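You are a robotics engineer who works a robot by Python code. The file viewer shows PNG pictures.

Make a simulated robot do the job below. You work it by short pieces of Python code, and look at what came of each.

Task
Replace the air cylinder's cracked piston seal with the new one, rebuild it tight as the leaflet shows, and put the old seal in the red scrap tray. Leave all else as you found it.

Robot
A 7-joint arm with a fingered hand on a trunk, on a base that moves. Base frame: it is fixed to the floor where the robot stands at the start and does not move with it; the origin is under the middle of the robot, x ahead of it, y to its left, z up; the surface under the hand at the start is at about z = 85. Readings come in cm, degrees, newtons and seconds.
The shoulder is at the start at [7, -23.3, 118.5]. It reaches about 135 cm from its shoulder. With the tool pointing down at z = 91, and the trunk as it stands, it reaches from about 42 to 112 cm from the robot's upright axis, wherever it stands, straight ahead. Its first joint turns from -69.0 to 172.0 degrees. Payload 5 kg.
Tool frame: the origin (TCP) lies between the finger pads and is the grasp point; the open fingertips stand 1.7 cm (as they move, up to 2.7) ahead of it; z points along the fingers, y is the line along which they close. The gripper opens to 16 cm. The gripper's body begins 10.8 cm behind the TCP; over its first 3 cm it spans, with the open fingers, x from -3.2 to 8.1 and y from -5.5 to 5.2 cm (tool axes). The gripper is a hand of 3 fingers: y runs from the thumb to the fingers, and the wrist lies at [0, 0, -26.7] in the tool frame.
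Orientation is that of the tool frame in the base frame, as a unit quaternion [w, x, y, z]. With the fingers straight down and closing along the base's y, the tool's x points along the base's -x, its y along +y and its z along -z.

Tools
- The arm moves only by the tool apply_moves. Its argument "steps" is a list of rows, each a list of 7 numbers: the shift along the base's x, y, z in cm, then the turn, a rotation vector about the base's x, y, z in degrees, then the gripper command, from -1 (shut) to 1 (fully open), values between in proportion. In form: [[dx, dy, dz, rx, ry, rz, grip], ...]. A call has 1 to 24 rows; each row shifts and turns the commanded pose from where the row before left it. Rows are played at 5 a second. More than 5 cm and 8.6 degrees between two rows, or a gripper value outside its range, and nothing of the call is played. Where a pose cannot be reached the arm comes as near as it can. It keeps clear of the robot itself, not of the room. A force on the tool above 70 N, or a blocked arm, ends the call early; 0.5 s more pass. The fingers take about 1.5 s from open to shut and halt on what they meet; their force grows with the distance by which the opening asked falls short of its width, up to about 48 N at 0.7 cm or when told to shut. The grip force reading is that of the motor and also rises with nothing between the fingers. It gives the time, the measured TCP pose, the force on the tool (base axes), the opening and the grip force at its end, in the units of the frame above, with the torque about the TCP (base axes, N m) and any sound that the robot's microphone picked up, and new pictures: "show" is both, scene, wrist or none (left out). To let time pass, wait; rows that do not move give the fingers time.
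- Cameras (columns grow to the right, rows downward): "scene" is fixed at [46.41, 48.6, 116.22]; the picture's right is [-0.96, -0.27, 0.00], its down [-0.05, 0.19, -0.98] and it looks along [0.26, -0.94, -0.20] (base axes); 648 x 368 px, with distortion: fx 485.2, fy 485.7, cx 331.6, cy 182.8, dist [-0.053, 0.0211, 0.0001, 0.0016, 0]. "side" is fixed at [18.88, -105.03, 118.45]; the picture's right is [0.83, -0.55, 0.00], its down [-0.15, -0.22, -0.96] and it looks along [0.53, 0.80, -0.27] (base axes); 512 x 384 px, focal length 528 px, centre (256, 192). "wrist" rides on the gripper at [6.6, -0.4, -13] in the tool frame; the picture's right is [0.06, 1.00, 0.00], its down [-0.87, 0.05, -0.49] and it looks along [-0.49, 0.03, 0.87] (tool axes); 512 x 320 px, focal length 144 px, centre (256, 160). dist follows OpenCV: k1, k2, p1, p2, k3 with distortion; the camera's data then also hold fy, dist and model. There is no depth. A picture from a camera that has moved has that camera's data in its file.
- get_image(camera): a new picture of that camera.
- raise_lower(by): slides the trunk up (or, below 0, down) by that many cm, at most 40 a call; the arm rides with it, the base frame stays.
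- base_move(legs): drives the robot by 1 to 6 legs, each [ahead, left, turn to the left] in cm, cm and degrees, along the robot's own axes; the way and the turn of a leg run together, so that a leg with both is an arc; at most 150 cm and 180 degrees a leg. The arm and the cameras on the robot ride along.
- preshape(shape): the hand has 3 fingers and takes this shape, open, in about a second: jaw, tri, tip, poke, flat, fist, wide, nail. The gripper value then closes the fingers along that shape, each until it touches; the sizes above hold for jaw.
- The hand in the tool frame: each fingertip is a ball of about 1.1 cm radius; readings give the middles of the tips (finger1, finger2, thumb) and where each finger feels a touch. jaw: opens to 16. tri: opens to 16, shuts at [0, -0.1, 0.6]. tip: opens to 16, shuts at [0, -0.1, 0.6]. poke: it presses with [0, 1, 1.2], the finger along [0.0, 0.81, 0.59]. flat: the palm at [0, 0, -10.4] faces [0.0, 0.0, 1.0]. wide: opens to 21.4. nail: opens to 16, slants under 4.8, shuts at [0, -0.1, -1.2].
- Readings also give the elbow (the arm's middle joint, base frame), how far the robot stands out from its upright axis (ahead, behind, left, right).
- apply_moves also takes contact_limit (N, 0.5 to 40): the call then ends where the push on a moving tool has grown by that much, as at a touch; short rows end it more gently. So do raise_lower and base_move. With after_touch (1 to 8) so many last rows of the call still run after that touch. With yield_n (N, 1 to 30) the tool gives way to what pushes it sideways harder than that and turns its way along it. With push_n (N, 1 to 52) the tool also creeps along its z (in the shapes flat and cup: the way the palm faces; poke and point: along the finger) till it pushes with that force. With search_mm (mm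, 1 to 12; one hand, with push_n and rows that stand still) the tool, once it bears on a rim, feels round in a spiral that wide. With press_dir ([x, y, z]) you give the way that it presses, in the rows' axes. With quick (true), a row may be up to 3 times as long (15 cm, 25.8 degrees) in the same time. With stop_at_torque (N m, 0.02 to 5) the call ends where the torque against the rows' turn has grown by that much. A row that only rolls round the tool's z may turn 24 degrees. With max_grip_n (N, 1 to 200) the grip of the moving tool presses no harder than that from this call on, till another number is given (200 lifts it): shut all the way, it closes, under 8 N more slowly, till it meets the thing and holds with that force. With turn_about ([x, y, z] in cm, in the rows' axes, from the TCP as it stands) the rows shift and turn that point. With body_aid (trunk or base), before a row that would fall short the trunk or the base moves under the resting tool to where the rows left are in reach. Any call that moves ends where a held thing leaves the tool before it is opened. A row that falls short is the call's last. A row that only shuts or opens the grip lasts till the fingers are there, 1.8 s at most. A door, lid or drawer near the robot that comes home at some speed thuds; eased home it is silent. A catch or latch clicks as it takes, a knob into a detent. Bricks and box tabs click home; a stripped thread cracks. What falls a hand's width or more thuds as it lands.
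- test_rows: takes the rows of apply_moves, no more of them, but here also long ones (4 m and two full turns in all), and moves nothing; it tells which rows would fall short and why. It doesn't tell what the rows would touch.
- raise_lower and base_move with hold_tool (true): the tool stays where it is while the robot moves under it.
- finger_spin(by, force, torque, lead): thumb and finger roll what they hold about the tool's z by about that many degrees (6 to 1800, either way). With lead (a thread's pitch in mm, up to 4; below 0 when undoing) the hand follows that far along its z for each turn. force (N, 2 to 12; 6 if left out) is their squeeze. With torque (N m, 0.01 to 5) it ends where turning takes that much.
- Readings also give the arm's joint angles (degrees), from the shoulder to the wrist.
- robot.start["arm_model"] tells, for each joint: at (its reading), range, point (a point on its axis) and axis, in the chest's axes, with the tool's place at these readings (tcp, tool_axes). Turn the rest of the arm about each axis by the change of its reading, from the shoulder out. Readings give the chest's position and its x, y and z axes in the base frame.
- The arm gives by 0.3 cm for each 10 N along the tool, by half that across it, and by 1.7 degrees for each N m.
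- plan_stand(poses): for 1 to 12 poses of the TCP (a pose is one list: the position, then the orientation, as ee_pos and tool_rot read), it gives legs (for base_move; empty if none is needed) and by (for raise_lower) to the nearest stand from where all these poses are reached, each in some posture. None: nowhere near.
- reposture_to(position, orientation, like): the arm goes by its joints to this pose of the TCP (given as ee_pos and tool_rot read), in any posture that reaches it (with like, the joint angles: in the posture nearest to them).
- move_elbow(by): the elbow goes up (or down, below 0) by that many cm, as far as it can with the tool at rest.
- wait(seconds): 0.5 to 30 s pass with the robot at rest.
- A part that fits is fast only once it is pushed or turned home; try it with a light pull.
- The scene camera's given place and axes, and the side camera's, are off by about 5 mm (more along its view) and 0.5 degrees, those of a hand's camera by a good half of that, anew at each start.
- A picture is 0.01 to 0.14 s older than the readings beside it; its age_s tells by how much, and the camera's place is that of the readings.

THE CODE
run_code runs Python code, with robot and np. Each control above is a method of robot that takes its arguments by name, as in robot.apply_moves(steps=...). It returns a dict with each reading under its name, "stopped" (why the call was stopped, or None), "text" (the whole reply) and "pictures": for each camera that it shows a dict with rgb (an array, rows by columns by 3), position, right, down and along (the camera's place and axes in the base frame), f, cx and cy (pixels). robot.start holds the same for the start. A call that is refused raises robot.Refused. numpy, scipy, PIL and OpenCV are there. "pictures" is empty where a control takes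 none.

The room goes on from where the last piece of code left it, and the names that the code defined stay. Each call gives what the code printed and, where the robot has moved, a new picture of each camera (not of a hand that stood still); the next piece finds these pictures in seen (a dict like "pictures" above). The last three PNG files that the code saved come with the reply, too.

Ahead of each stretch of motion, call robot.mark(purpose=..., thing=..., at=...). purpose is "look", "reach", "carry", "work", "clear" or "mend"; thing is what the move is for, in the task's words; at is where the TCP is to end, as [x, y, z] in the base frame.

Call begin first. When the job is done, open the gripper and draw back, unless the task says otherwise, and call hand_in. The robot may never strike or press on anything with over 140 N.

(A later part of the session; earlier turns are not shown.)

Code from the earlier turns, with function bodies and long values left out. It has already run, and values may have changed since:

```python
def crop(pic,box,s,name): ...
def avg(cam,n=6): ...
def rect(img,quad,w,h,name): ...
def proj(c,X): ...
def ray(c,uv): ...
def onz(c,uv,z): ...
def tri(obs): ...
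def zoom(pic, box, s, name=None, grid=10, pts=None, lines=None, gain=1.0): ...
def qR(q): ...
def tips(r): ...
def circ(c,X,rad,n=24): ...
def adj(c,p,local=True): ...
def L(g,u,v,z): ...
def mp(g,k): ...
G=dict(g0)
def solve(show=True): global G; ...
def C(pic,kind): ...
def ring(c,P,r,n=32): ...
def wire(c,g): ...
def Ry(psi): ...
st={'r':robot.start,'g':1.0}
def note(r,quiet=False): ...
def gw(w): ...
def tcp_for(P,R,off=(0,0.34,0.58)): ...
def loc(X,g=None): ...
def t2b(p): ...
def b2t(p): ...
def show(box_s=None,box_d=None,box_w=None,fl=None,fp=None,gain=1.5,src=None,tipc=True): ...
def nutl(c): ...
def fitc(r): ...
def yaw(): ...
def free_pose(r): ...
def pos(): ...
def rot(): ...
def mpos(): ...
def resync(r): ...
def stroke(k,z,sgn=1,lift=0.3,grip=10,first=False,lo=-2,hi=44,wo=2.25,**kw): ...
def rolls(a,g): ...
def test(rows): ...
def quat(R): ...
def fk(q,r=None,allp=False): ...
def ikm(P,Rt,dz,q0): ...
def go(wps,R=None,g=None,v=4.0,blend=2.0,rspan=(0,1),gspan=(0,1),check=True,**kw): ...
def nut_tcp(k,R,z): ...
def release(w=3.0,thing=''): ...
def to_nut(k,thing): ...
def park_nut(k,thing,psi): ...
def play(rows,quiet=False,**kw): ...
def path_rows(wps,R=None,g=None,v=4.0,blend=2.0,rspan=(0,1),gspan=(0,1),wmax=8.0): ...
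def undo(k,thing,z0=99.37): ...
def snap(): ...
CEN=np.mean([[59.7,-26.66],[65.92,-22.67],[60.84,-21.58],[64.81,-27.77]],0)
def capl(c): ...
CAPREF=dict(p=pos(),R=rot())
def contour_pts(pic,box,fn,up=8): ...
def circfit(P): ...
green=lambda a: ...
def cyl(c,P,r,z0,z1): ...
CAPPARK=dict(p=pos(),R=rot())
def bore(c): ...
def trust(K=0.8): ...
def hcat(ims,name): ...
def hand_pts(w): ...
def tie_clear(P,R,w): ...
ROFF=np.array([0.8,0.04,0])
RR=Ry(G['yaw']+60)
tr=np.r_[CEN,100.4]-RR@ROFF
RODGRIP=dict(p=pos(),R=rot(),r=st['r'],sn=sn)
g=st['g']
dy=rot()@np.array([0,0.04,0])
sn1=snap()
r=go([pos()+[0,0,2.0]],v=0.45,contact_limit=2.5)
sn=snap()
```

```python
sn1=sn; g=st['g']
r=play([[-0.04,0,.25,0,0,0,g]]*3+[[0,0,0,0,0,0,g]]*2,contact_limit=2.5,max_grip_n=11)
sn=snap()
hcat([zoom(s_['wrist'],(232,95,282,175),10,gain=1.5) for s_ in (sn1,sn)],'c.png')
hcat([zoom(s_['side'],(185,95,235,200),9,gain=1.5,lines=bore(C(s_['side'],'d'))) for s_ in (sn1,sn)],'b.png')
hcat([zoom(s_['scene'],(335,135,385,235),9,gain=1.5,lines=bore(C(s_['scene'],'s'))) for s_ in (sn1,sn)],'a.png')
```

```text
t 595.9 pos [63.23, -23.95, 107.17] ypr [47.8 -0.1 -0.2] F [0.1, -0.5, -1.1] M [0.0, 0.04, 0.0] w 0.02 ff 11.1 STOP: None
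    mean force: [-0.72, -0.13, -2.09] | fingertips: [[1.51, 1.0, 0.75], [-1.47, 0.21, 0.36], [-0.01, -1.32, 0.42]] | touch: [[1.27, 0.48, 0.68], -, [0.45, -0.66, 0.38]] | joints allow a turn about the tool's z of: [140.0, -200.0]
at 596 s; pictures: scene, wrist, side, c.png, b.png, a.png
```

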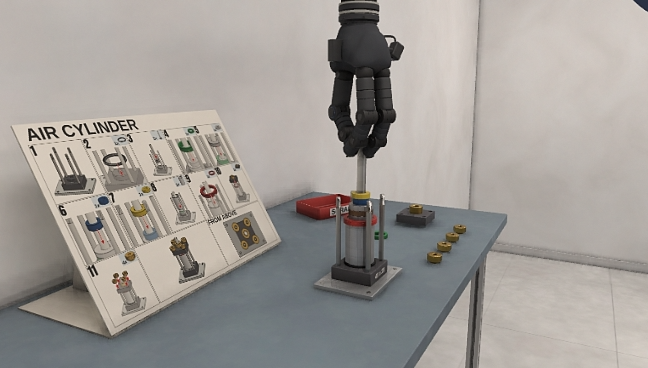

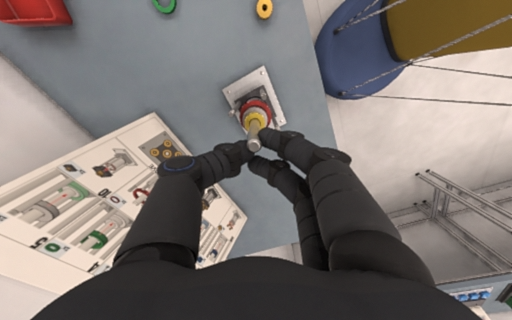

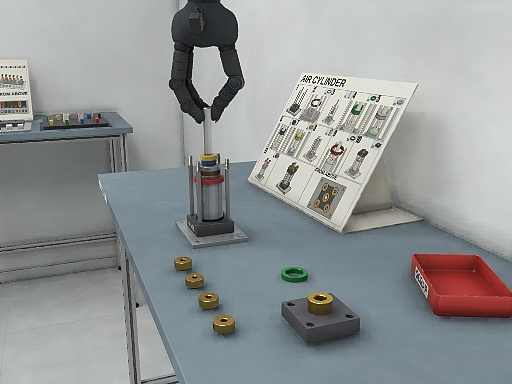

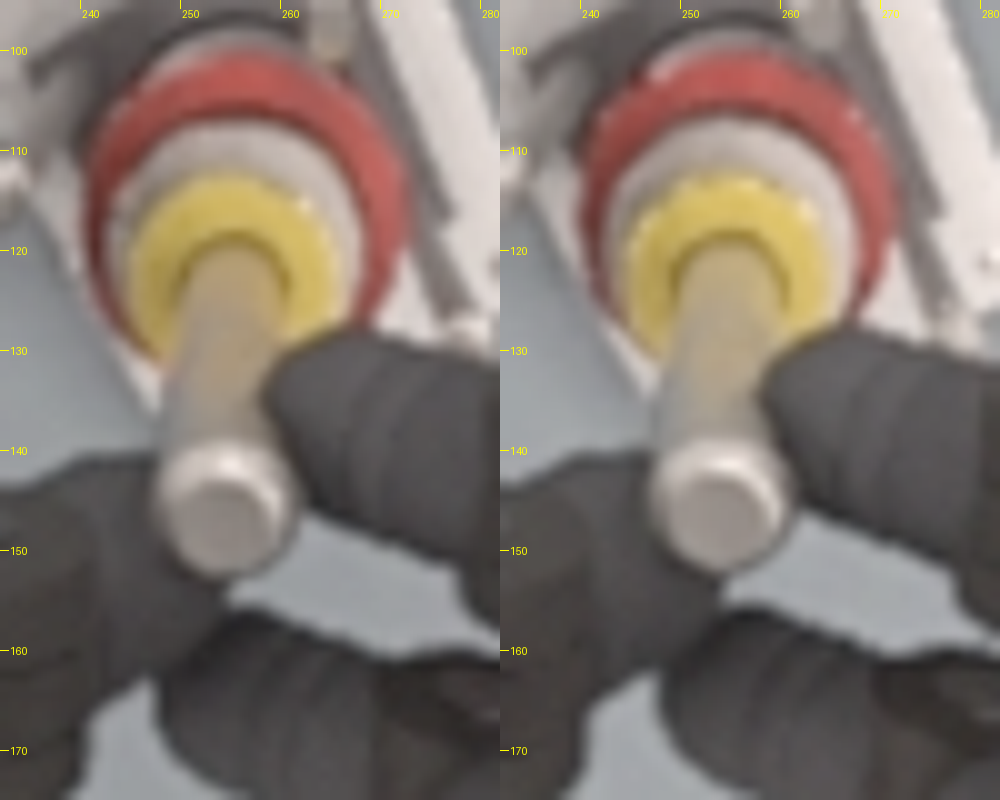

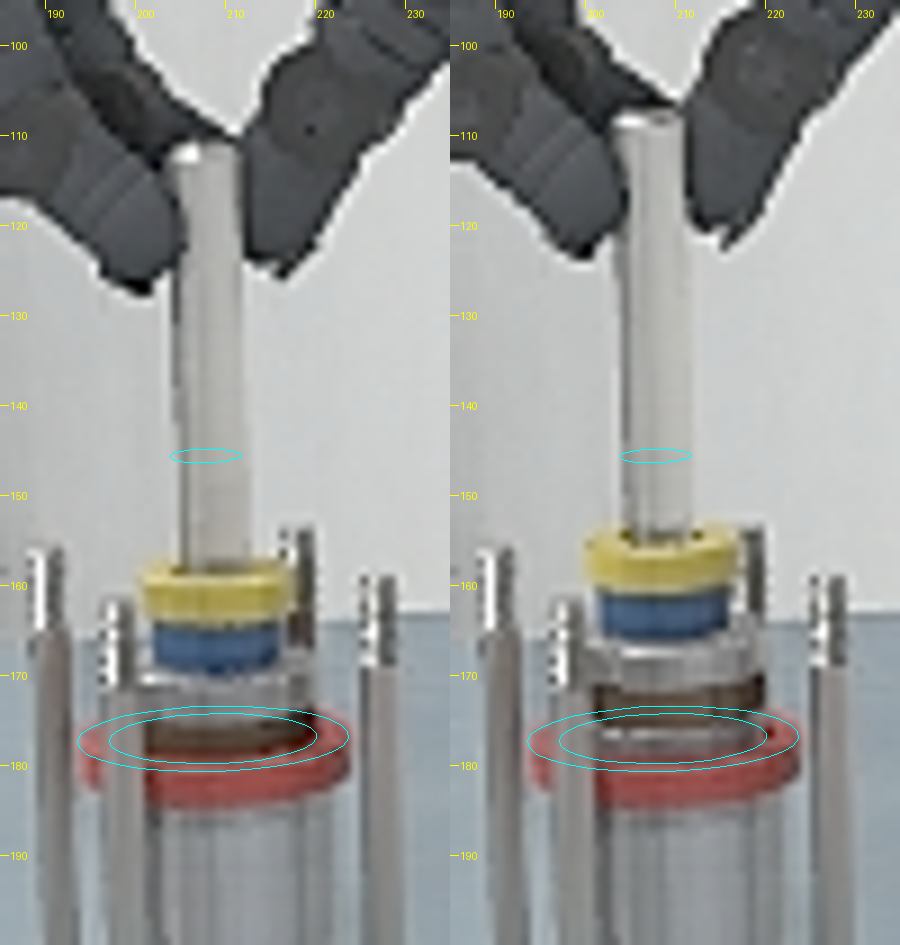

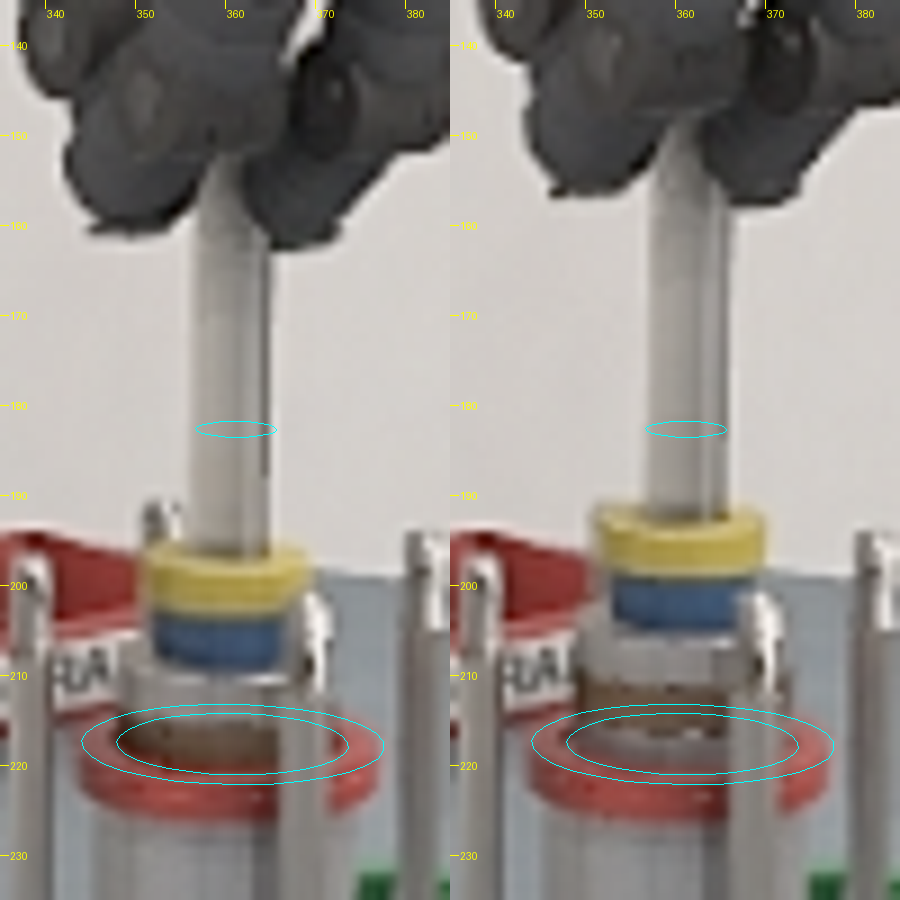

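```python
EXIT=dict(p=mpos(),R=rot(),sn=sn)
r=go([pos()+[0,0,1.2]],v=0.45,contact_limit=2.5)
sn1=snap(); EXIT2=dict(p=mpos(),R=rot(),sn=sn1)
if not r['stopped'] and r.get('touch'):
    r=go([pos()+[0,0,4.2]],v=1.0)
sn=snap()
hcat([zoom(s_['wrist'],(232,95,282,175),10,gain=1.5) for s_ in (sn1,sn)],'c.png')
zoom(sn['side'],(180,70,240,190),10,'b.png',gain=1.3)
zoom(sn['scene'],(330,105,392,235),10,'a.png',gain=1.3)
```

```text
t 597.0 pos [63.32, -24.02, 108.24] ypr [47.6 -0.1 -0. ] F [-0.3, -0.7, -2.0] M [0.03, -0.01, -0.03] w 0.01 ff 11.3 STOP: None
    fingertips: [[1.51, 1.0, 0.75], [-1.47, 0.21, 0.36], [-0.01, -1.32, 0.42]] | touch: [[1.39, 0.38, 0.68], -, [0.5, -0.71, 0.52]] | joints allow a turn about the tool's z of: [140.0, -200.0]
t 598.4 pos [63.29, -23.89, 112.53] ypr [47.8  0.3  0.1] F [0.0, 0.3, -2.0] M [0.01, -0.02, -0.02] w 0.01 ff 11.3 STOP: None
    fingertips: [[1.51, 1.0, 0.75], [-1.47, 0.21, 0.36], [-0.01, -1.32, 0.42]] | touch: [[1.3, 0.43, 0.69], -, [0.45, -0.79, 0.49]] | joints allow a turn about the tool's z of: [150.0, -190.0]
at 598 s; pictures: scene, wrist, side, c.png, b.png, a.png
```

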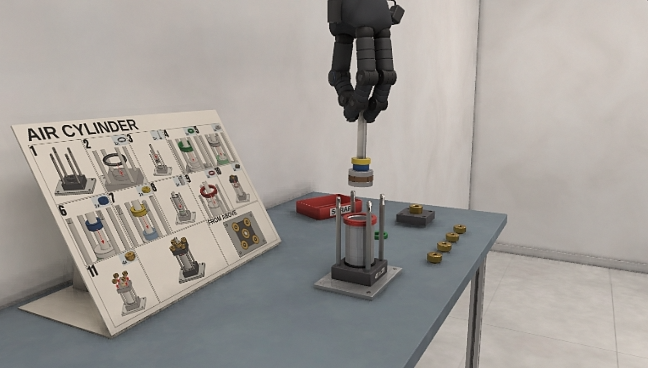

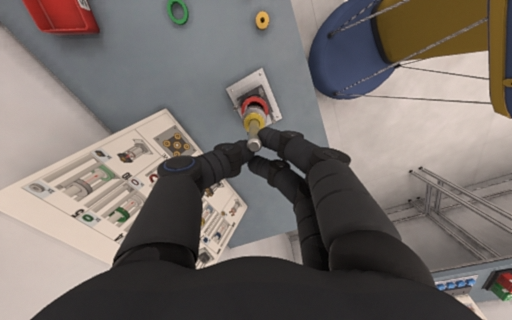

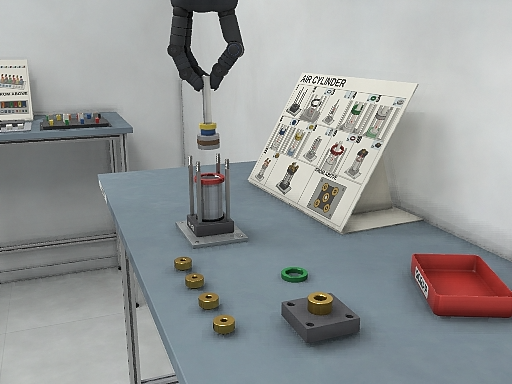

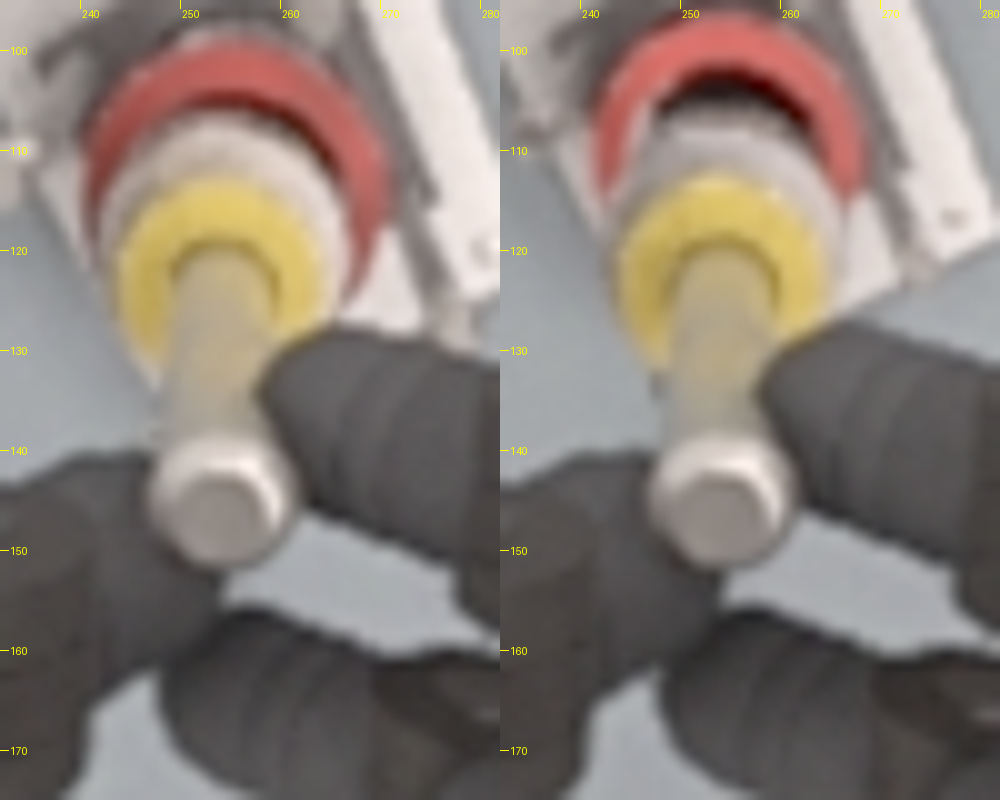

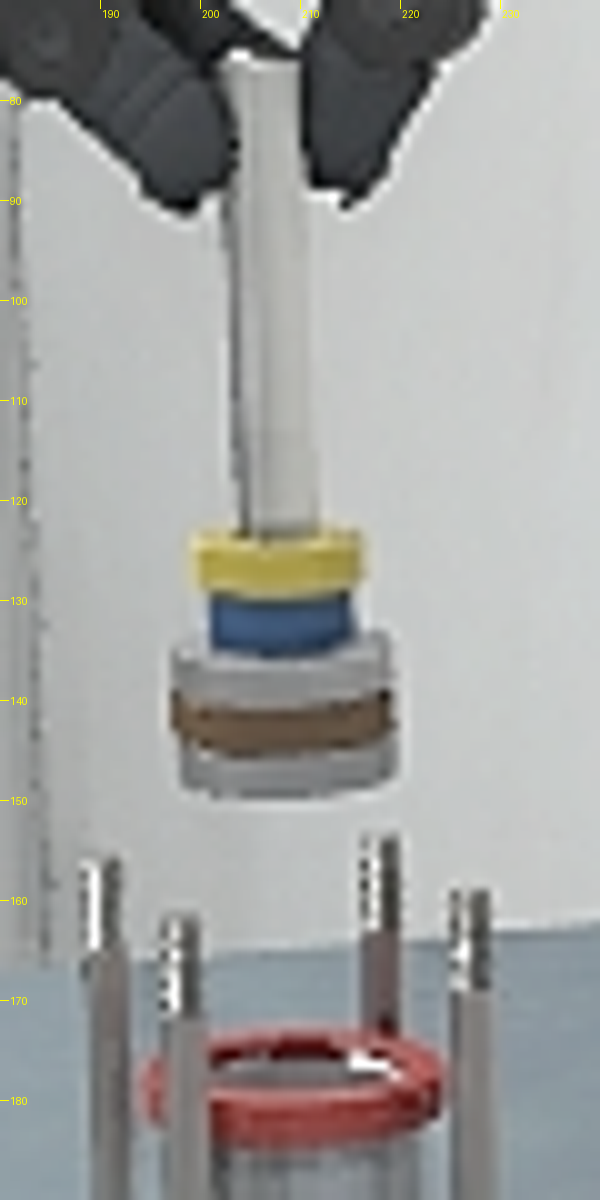

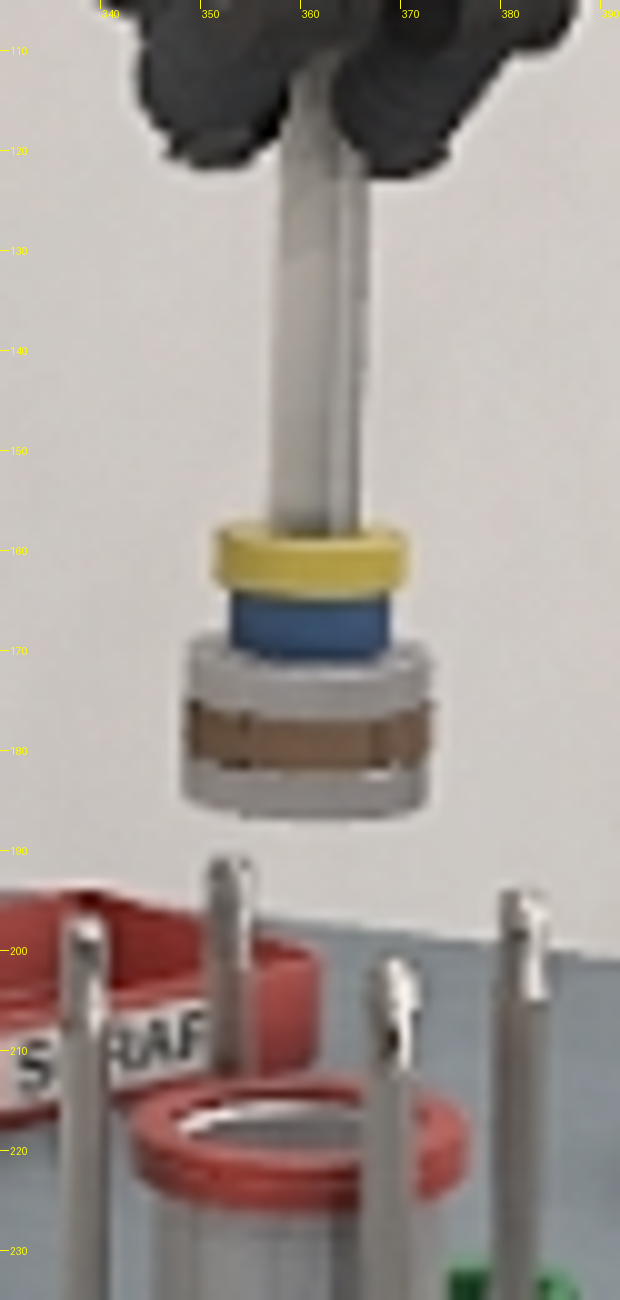

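```python
OUT=dict(p=mpos(),R=rot(),sn=sn)
ROFF2=np.array([1.05,-0.22,0]); PS_=L(G,15.5,-13,0)[:2]
tp=np.r_[PS_,96.55]-rot()@ROFF2; p=pos()
robot.mark(purpose='carry',thing='piston with its rings',at=list(tp))
r=go([[tp[0],tp[1],p[2]+0.3],tp+[0,0,1.2]],v=2.1,blend=6)
print(r.get('touch'))
if r.get('touch'):
    r=go([tp-[0,0,.6]],v=0.3,contact_limit=1.5)
sn=snap()
X=np.r_[PS_,85.05]
us=proj(C(sn['scene'],'s'),X)[0].astype(int); ud=proj(C(sn['side'],'d'),X)[0].astype(int); print(us,ud)
def pist(c,P=None): 
    P=PS_ if P is None else P
    return [ring(c,np.r_[P,85.05],1.93),ring(c,np.r_[P,97.45],.7)]
show((us[0]-30,us[1]-85,us[0]+30,us[1]+12),(ud[0]-30,ud[1]-85,ud[0]+30,ud[1]+12),(225,90,290,175),pist,src=sn,gain=1.3,tipc=False)
```

```text
t 602.8 pos [75.75, -39.64, 97.64] ypr [47.8  0.  -0.1] F [0.3, 0.2, -1.3] M [0.01, 0.02, 0.01] w 0.01 ff 10.7 STOP: None
    fingertips: [[1.51, 1.0, 0.75], [-1.47, 0.21, 0.36], [-0.01, -1.32, 0.42]] | touch: [[1.32, 0.41, 0.7], -, [0.47, -0.7, 0.49]] | joints allow a turn about the tool's z of: [170.0, -180.0]
[[1.32, 0.41, 0.7], None, [0.47, -0.7, 0.49]]
t 604.5 pos [75.85, -39.83, 96.77] ypr [47.8  0.  -0.1] F [-0.1, -0.1, -0.7] M [0.05, 0.01, 0.0] w 0.01 ff 10.9 STOP: stopped in row 6: the force on the tool changed by as much as was asked; the commanded pose now lies on the row's line, as far along as the tool got
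    fingertips: [[1.51, 1.0, 0.75], [-1.47, 0.21, 0.36], [-0.01, -1.32, 0.42]] | touch: [[1.3, 0.35, 0.67], -, [0.5, -0.69, 0.41]] | joints allow a turn about the tool's z of: [170.0, -180.0] | stopped in row 6: the force on the tool changed by as much as was asked; the commanded pose now lies on the row's line, as far along as the tool got
[317 243] [318 245]
at 604 s; pictures: scene, wrist, side, a.png, b.png, c.png
```

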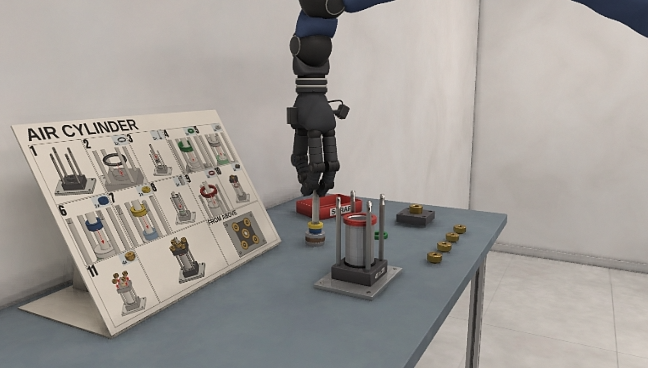

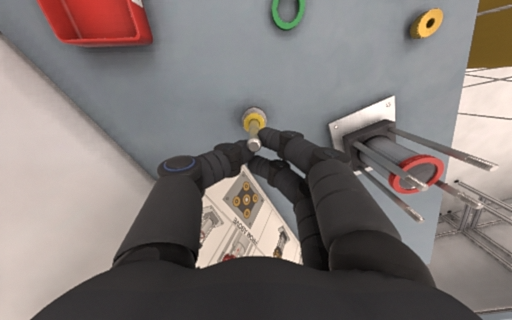

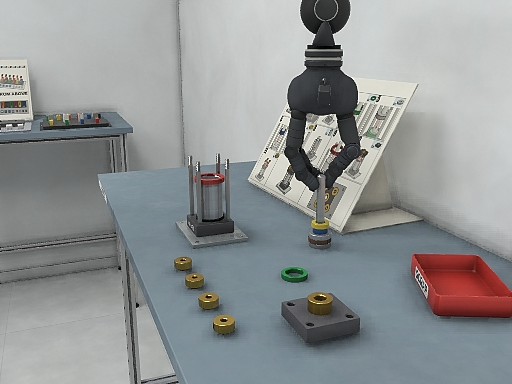

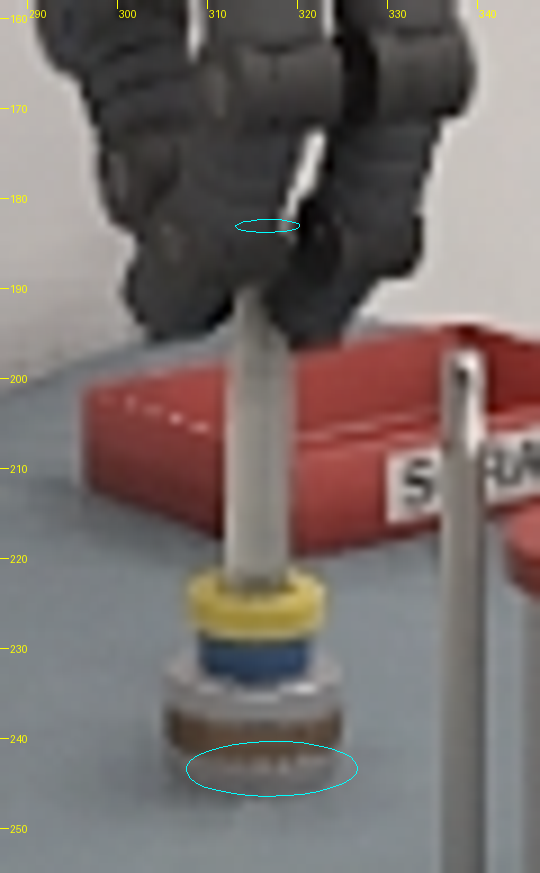

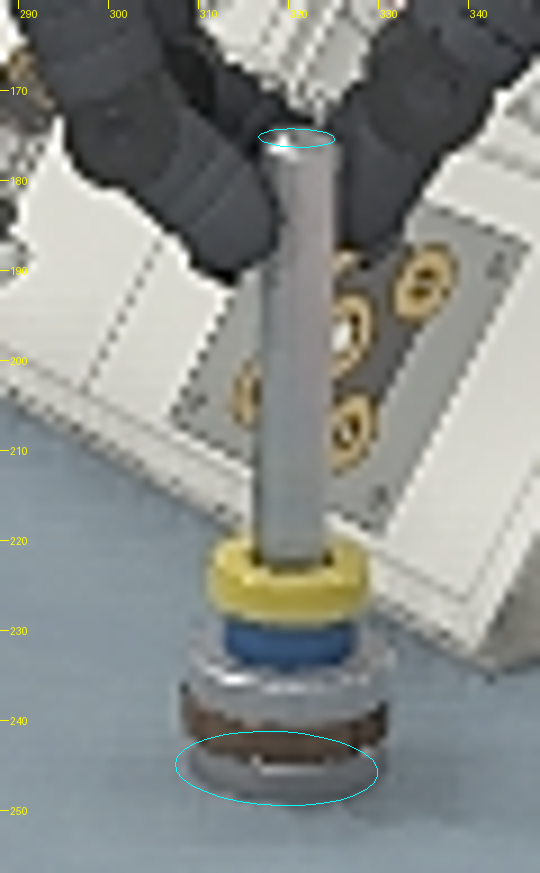

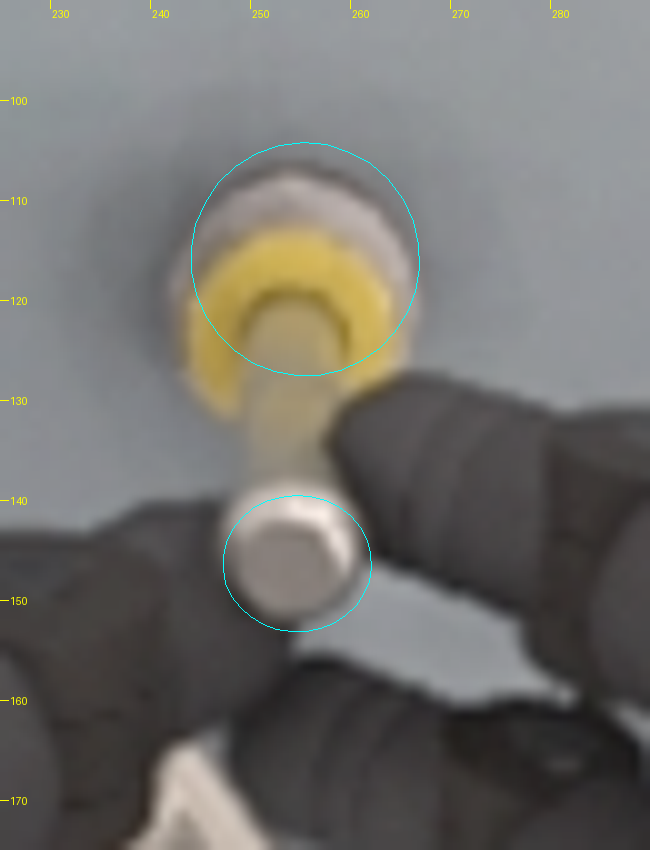

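```python
robot.mark(purpose='clear',thing='piston rod',at=list(pos()))
r=play([[0,0,0,0,0,0,gw(1.3)],[0,0,0,0,0,0,gw(4.6)]])
sn={c:avg(c,3) for c in ('scene','side','wrist')}
zoom(sn['scene'],(295,175,335,252),14,'a.png',gain=1.3)
zoom(sn['side'],(298,168,340,255),13,'b.png',gain=1.3)
zoom(sn['wrist'],(228,95,282,165),14,'c.png',gain=1.2)
```

```text
t 606.0 pos [75.84, -39.83, 96.79] ypr [47.8  0.  -0.1] F [0.2, 0.3, 0.0] M [0.02, 0.0, -0.04] w 4.6 ff 0.1 STOP: None
    mean force: [0.36, -0.06, 0.21] | fingertips: [[1.52, 3.25, 0.61], [-1.45, 3.3, 0.65], [-0.03, -3.55, 0.46]] | joints allow a turn about the tool's z of: [170.0, -180.0]
at 606 s; pictures: scene, wrist, side, a.png, b.png, c.png
```

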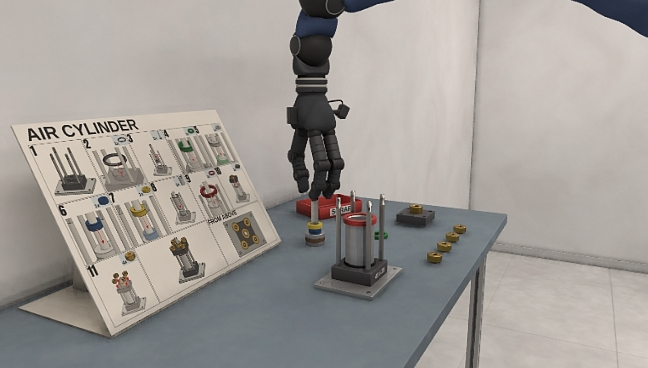

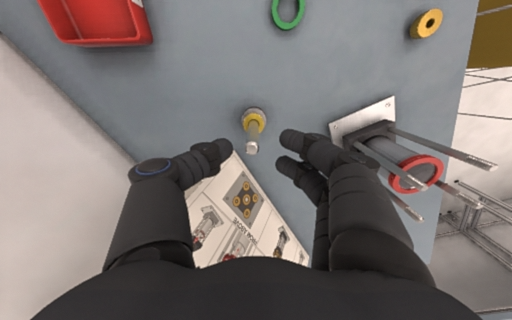

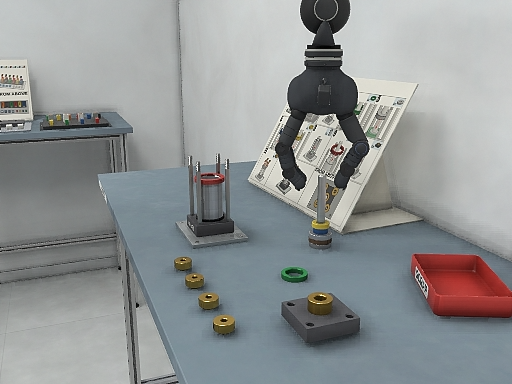

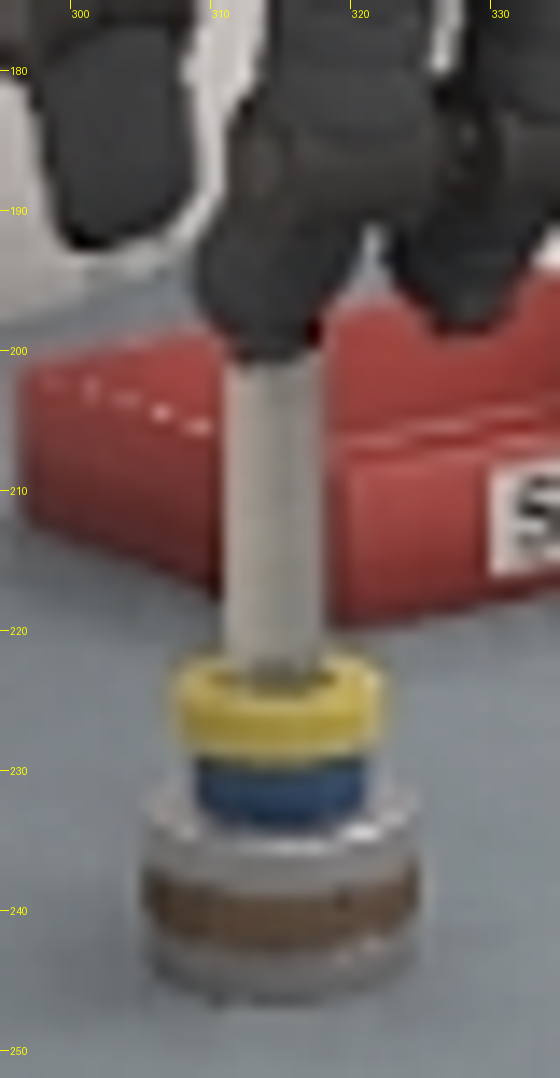

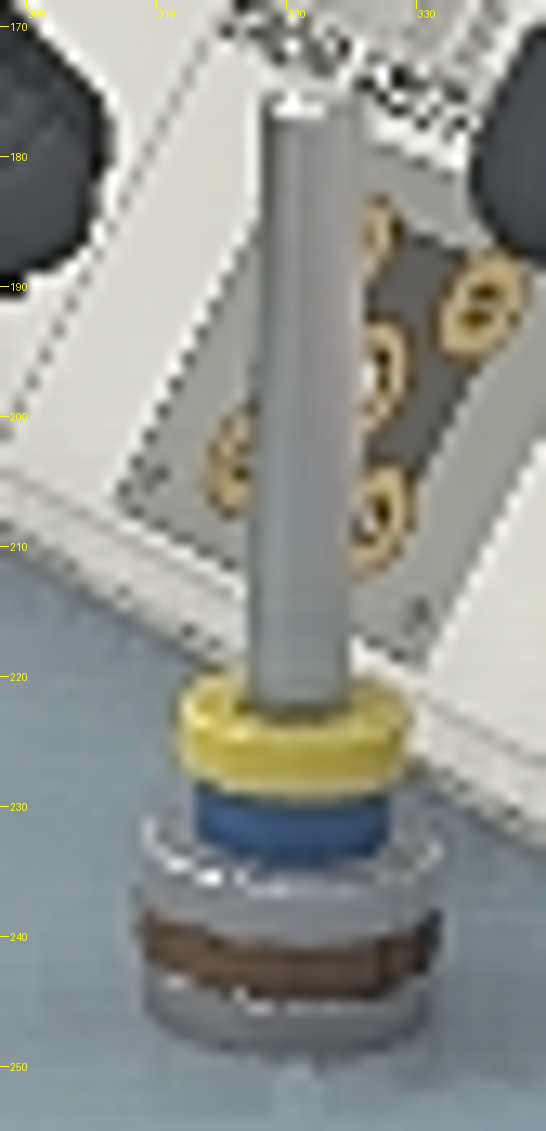

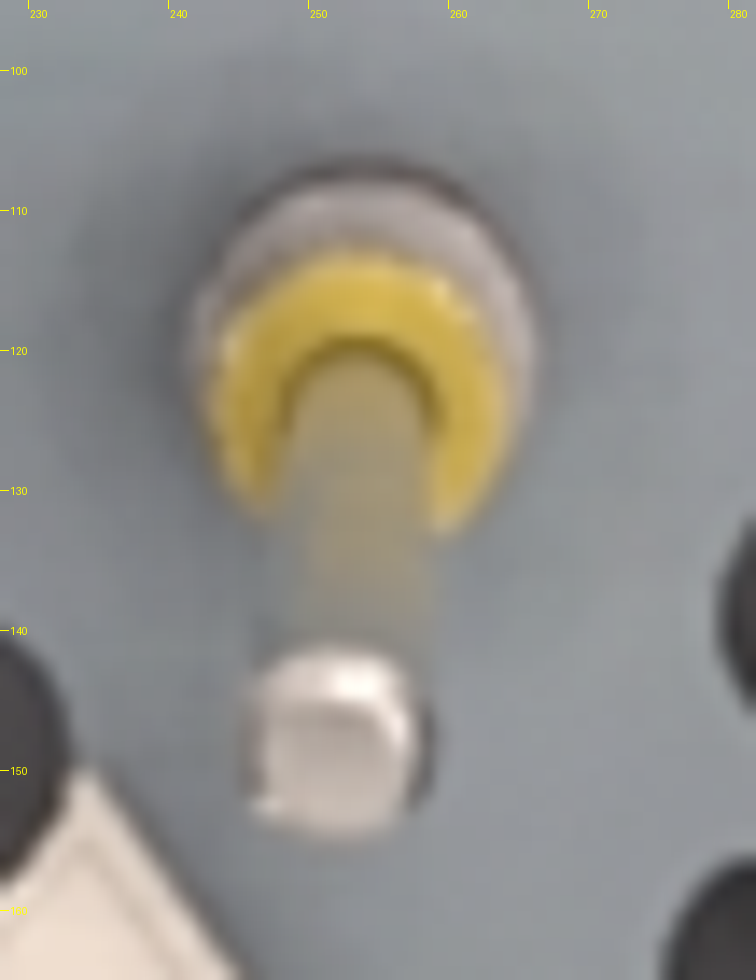

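```python
Sc,Dc,Wc=C(sn['scene'],'s'),C(sn['side'],'d'),C(sn['wrist'],'w')
print('rod top',tri([(Wc,(252.1,148.6)),(Dc,(321.9,175.8))]))
print('yellow',tri([(Wc,(253.5,124.3)),(Dc,(320.7,222.8)),(Sc,(314.9,223.6))]))
print('disc',tri([(Wc,(253.9,120.3)),(Dc,(320.3,232.5)),(Sc,(315.0,232.6))]))
P1=np.array([75.28,-40.6])
def stack(c,P,z0=85.03):
    return [ring(c,np.r_[P,z0+z],r_) for z,r_ in ((0,1.93),(.75,2.0),(1.5,2.0),(2.3,1.93),(3.35,1.55),(4.15,1.55),(12.4,.7))]
zoom(sn['scene'],(295,175,335,252),14,'a.png',gain=1.3,lines=stack(Sc,P1))
zoom(sn['side'],(298,168,340,255),13,'b.png',gain=1.3,lines=stack(Dc,P1))
BU=CAPPARK['p'][:2]+(CEN-CAPREF['p'][:2]); print(BU, tri([(Dc,(320.3,297.6)),(Sc,(416,205.3))]))
hcat([zoom(sn['side'],(298,285,342,320),14,lines=[ring(Dc,np.r_[BU,88.85],1.5)]),zoom(sn['scene'],(394,195,438,230),14,lines=[ring(Sc,np.r_[BU,88.85],1.5)])],'c.png')
```

```text
rod top (array([ 75.57, -40.57,  97.3 ]), [array([0.3, 0. ]), array([0.2, 0. ])])
yellow (array([ 75.6 , -40.63,  89.11]), [array([-0.1,  0.3]), array([ 0.3, -0.3]), array([0.4, 0.3])])
disc (array([ 75.56, -40.66,  87.29]), [array([-0.2,  0.7]), array([0.2, 0.2]), array([ 0.6, -0. ])])
[ 57.56 -61.22] (array([ 57.75, -61.51,  89.05]), [array([ 0.5, -0.7]), array([0.3, 0.3])])
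at 606 s; pictures: a.png, b.png, c.png
```

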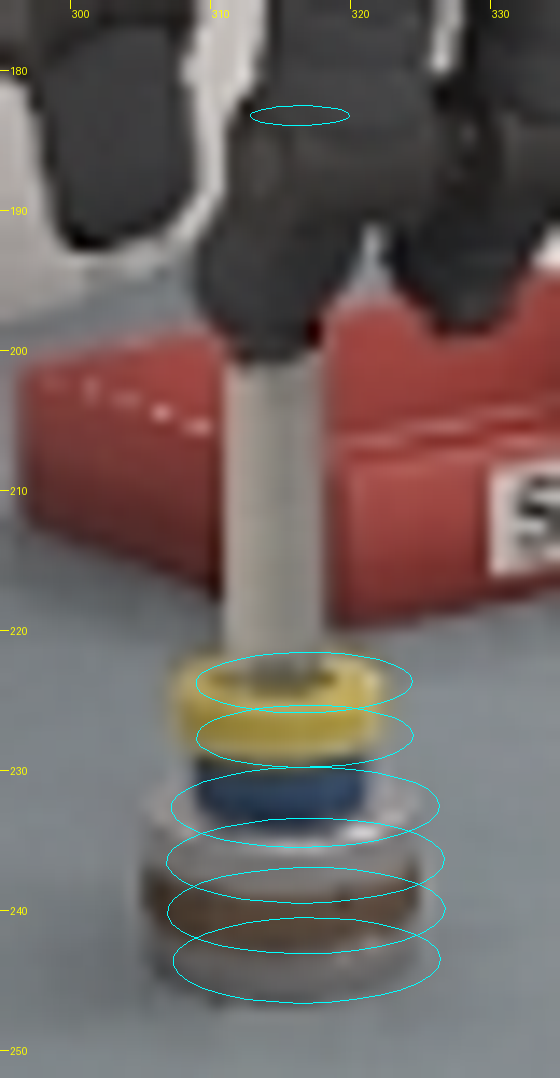

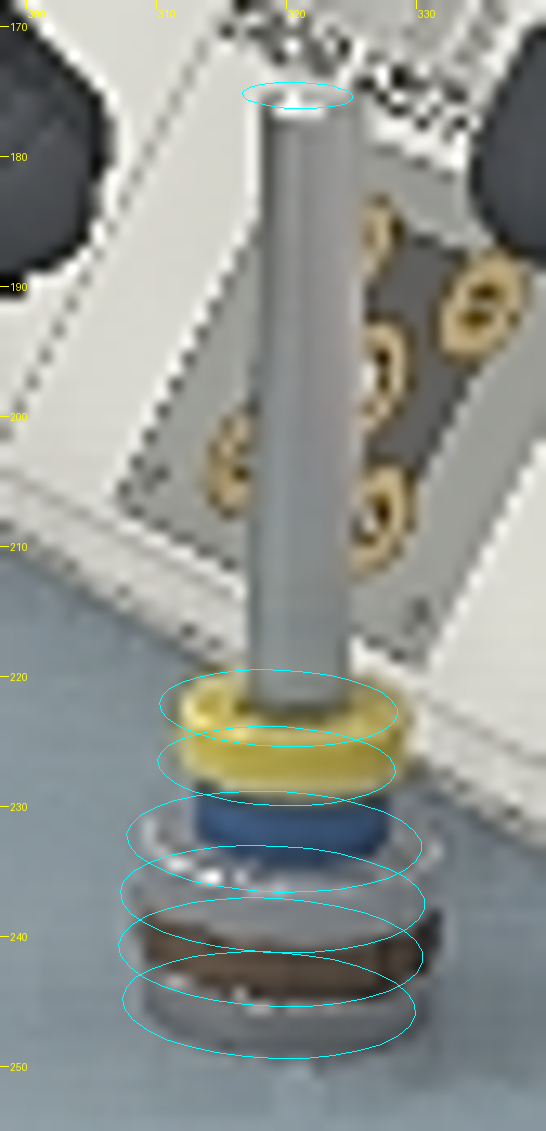

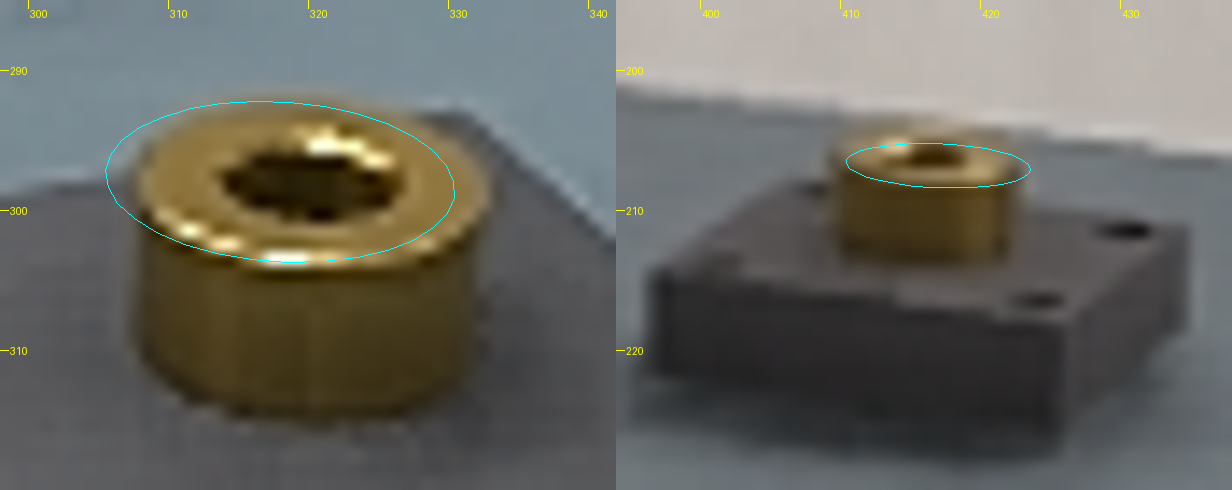

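```python
P1=np.array([75.58,-40.6]); DOFF=np.array([0,0.3,0]); trust(0.7)
td=np.r_[P1,87.78]-rot()@DOFF
robot.mark(purpose='reach',thing='grey piston disc with blue and yellow rings',at=list(td))
r=go([td+[0,0,7],td+[0,0,1.5]],v=2.0,blend=1.5)
trust(0.5)
r=go([td],v=0.5,contact_limit=2)
trust(0.6); print('piston in tool',b2t(np.r_[P1,87.28]))
sn=snap()
def stack(c,P=None,z0=85.0):
    P=P1 if P is None else P
    return [ring(c,np.r_[P,z0+z],r_) for z,r_ in ((.75,2.0),(1.5,2.0),(2.28,1.93),(4.1,1.55),(12.3,.7))]
show((285,205,350,255),(285,205,355,258),(205,110,310,230),stack,src=sn,gain=1.5)
```

```text
t 607.4 pos [75.83, -40.6, 89.31] ypr [47.8  0.2 -0.1] F [-0.4, -0.5, -0.6] M [-0.02, -0.02, -0.01] w 4.59 ff 0.0 STOP: None
    fingertips: [[1.52, 3.25, 0.61], [-1.45, 3.3, 0.65], [-0.03, -3.55, 0.46]] | joints allow a turn about the tool's z of: [170.0, -180.0]
t 608.6 pos [75.69, -40.73, 87.7] ypr [47.8  0.  -0.1] F [-0.7, -0.5, -0.6] M [-0.02, 0.02, 0.04] w 4.59 ff 0.0 STOP: None
    fingertips: [[1.52, 3.25, 0.61], [-1.45, 3.3, 0.65], [-0.03, -3.55, 0.46]] | joints allow a turn about the tool's z of: [170.0, -180.0]
piston in tool [-0.02  0.2   0.44]
at 609 s; pictures: scene, wrist, side, a.png, b.png, c.png
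```

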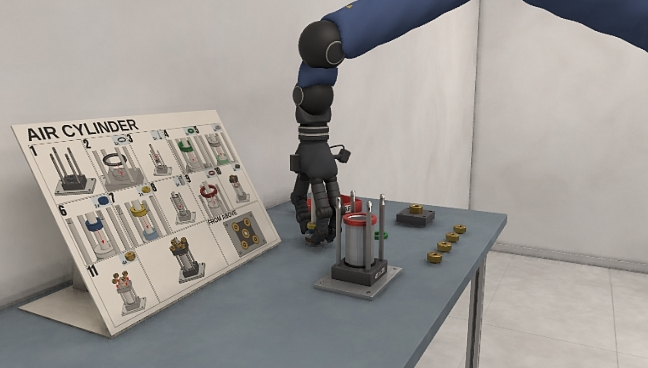

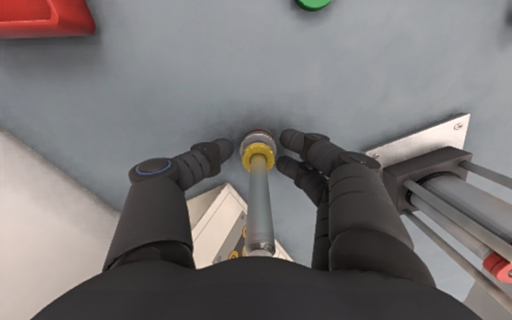

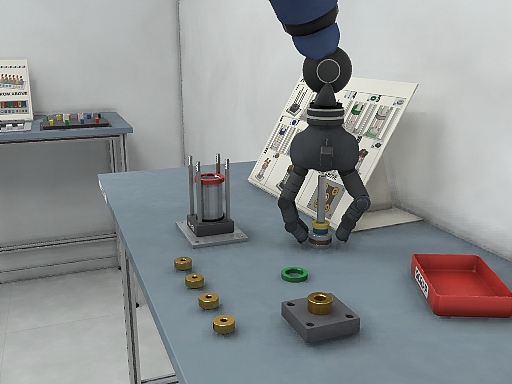

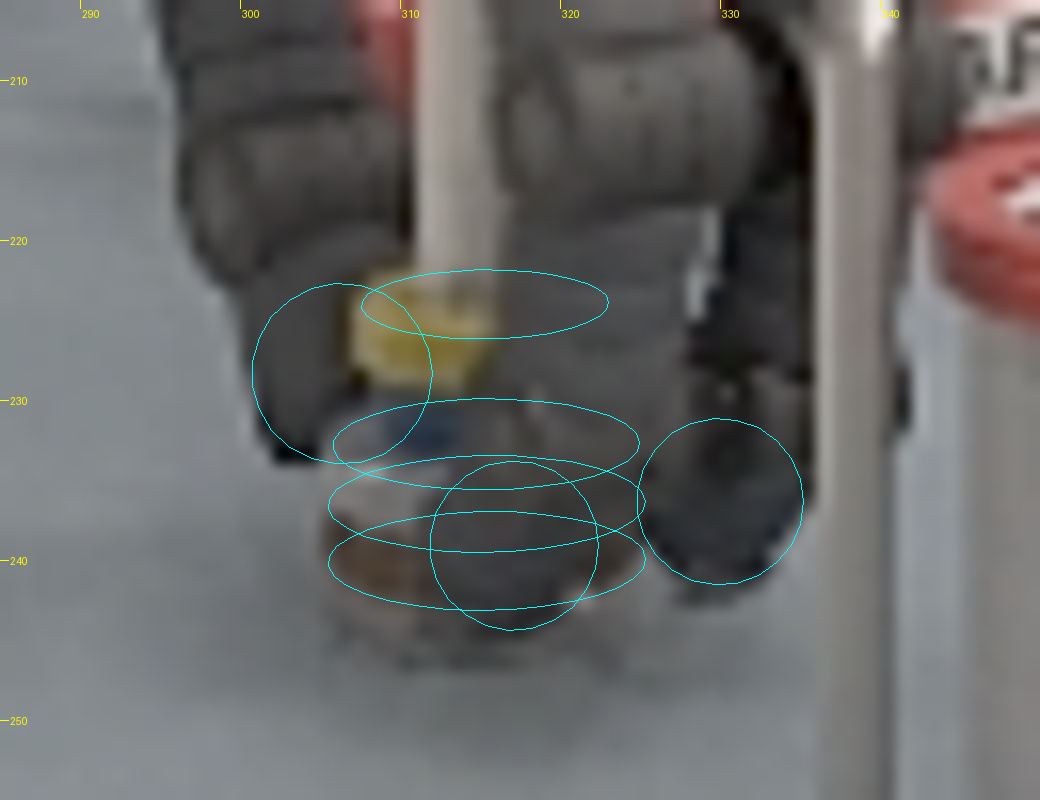

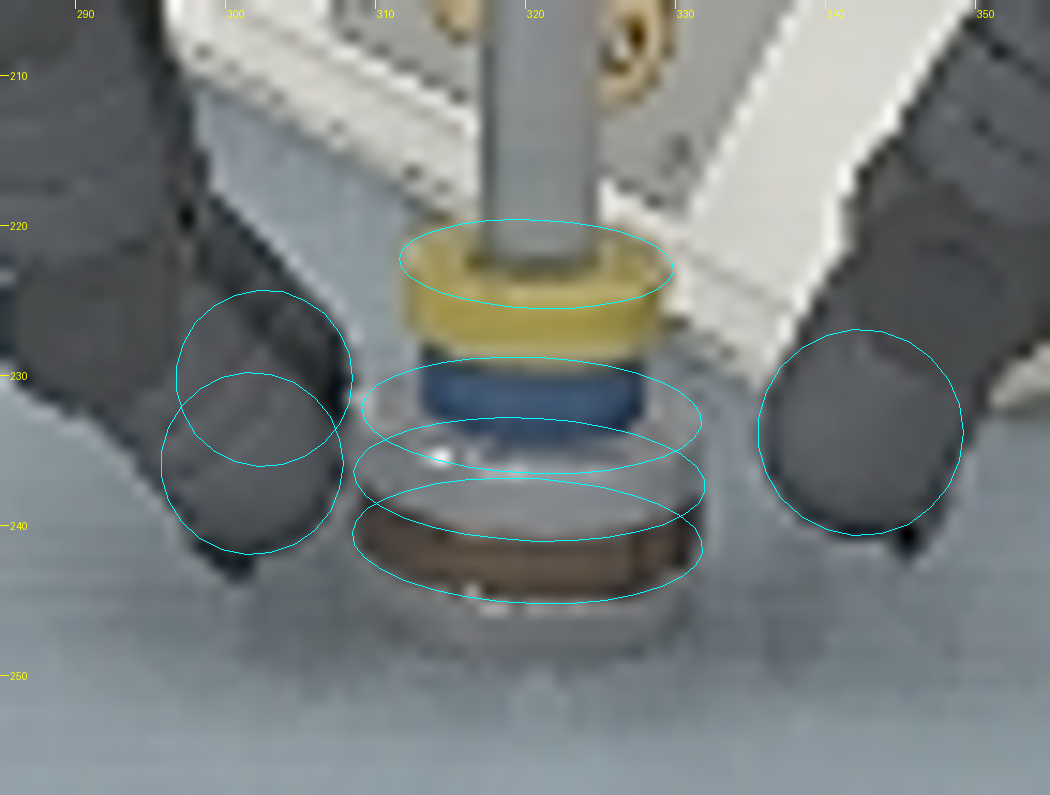

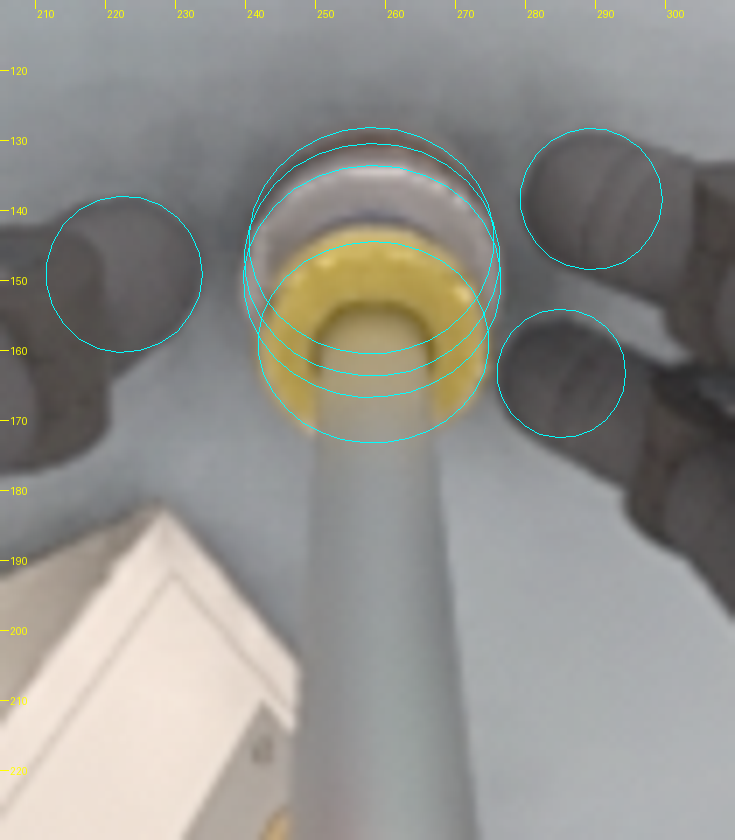

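```python
d=rot()@np.array([0,-0.05,0])+[0,0,0.08]
r=play([list(d)+[0,0,0,st['g']],[0,0,0,0,0,0,-1]],max_grip_n=5.5); fitc(r)
trust(0.6); DGRIP=dict(p=pos(),R=rot())
robot.mark(purpose='carry',thing='grey piston disc with blue and yellow rings',at=[57.75,-61.4,90.3])
r=go([pos()+[0,0,1.3]],v=0.45,contact_limit=3)
sn=snap()
show((285,205,350,255),(285,205,355,258),(205,110,310,230),None,src=sn,gain=1.5,tipc=False)
```

```text
t 610.1 pos [75.69, -40.71, 87.73] ypr [47.8  0.  -0.1] F [0.5, 0.4, 0.5] M [0.03, 0.01, 0.0] w 3.02 ff 5.8 STOP: None
    fingertips: [[1.51, 2.45, 0.55], [-1.54, 2.67, 0.59], [0.04, -2.77, 0.51]] | touch: [[1.01, 1.88, 0.6], [-1.0, 1.86, 0.56], [0.24, -1.68, 0.53]] | joints allow a turn about the tool's z of: [170.0, -180.0]
touch circle: tool [0.02 0.23] r 1.92 base [ 75.54 -40.61  87.2 ]
t 611.4 pos [75.83, -40.77, 89.05] ypr [47.8  0.  -0.1] F [-0.2, -0.1, -1.6] M [0.01, 0.01, -0.03] w 2.94 ff 5.6 STOP: None
    fingertips: [[1.48, 2.43, 0.69], [-1.54, 2.67, 0.59], [0.04, -2.77, 0.51]] | touch: [[1.02, 1.78, 0.66], [-1.01, 1.85, 0.62], [0.23, -1.69, 0.53]] | joints allow a turn about the tool's z of: [170.0, -180.0]
at 611 s; pictures: scene, wrist, side, a.png, b.png, c.png
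```

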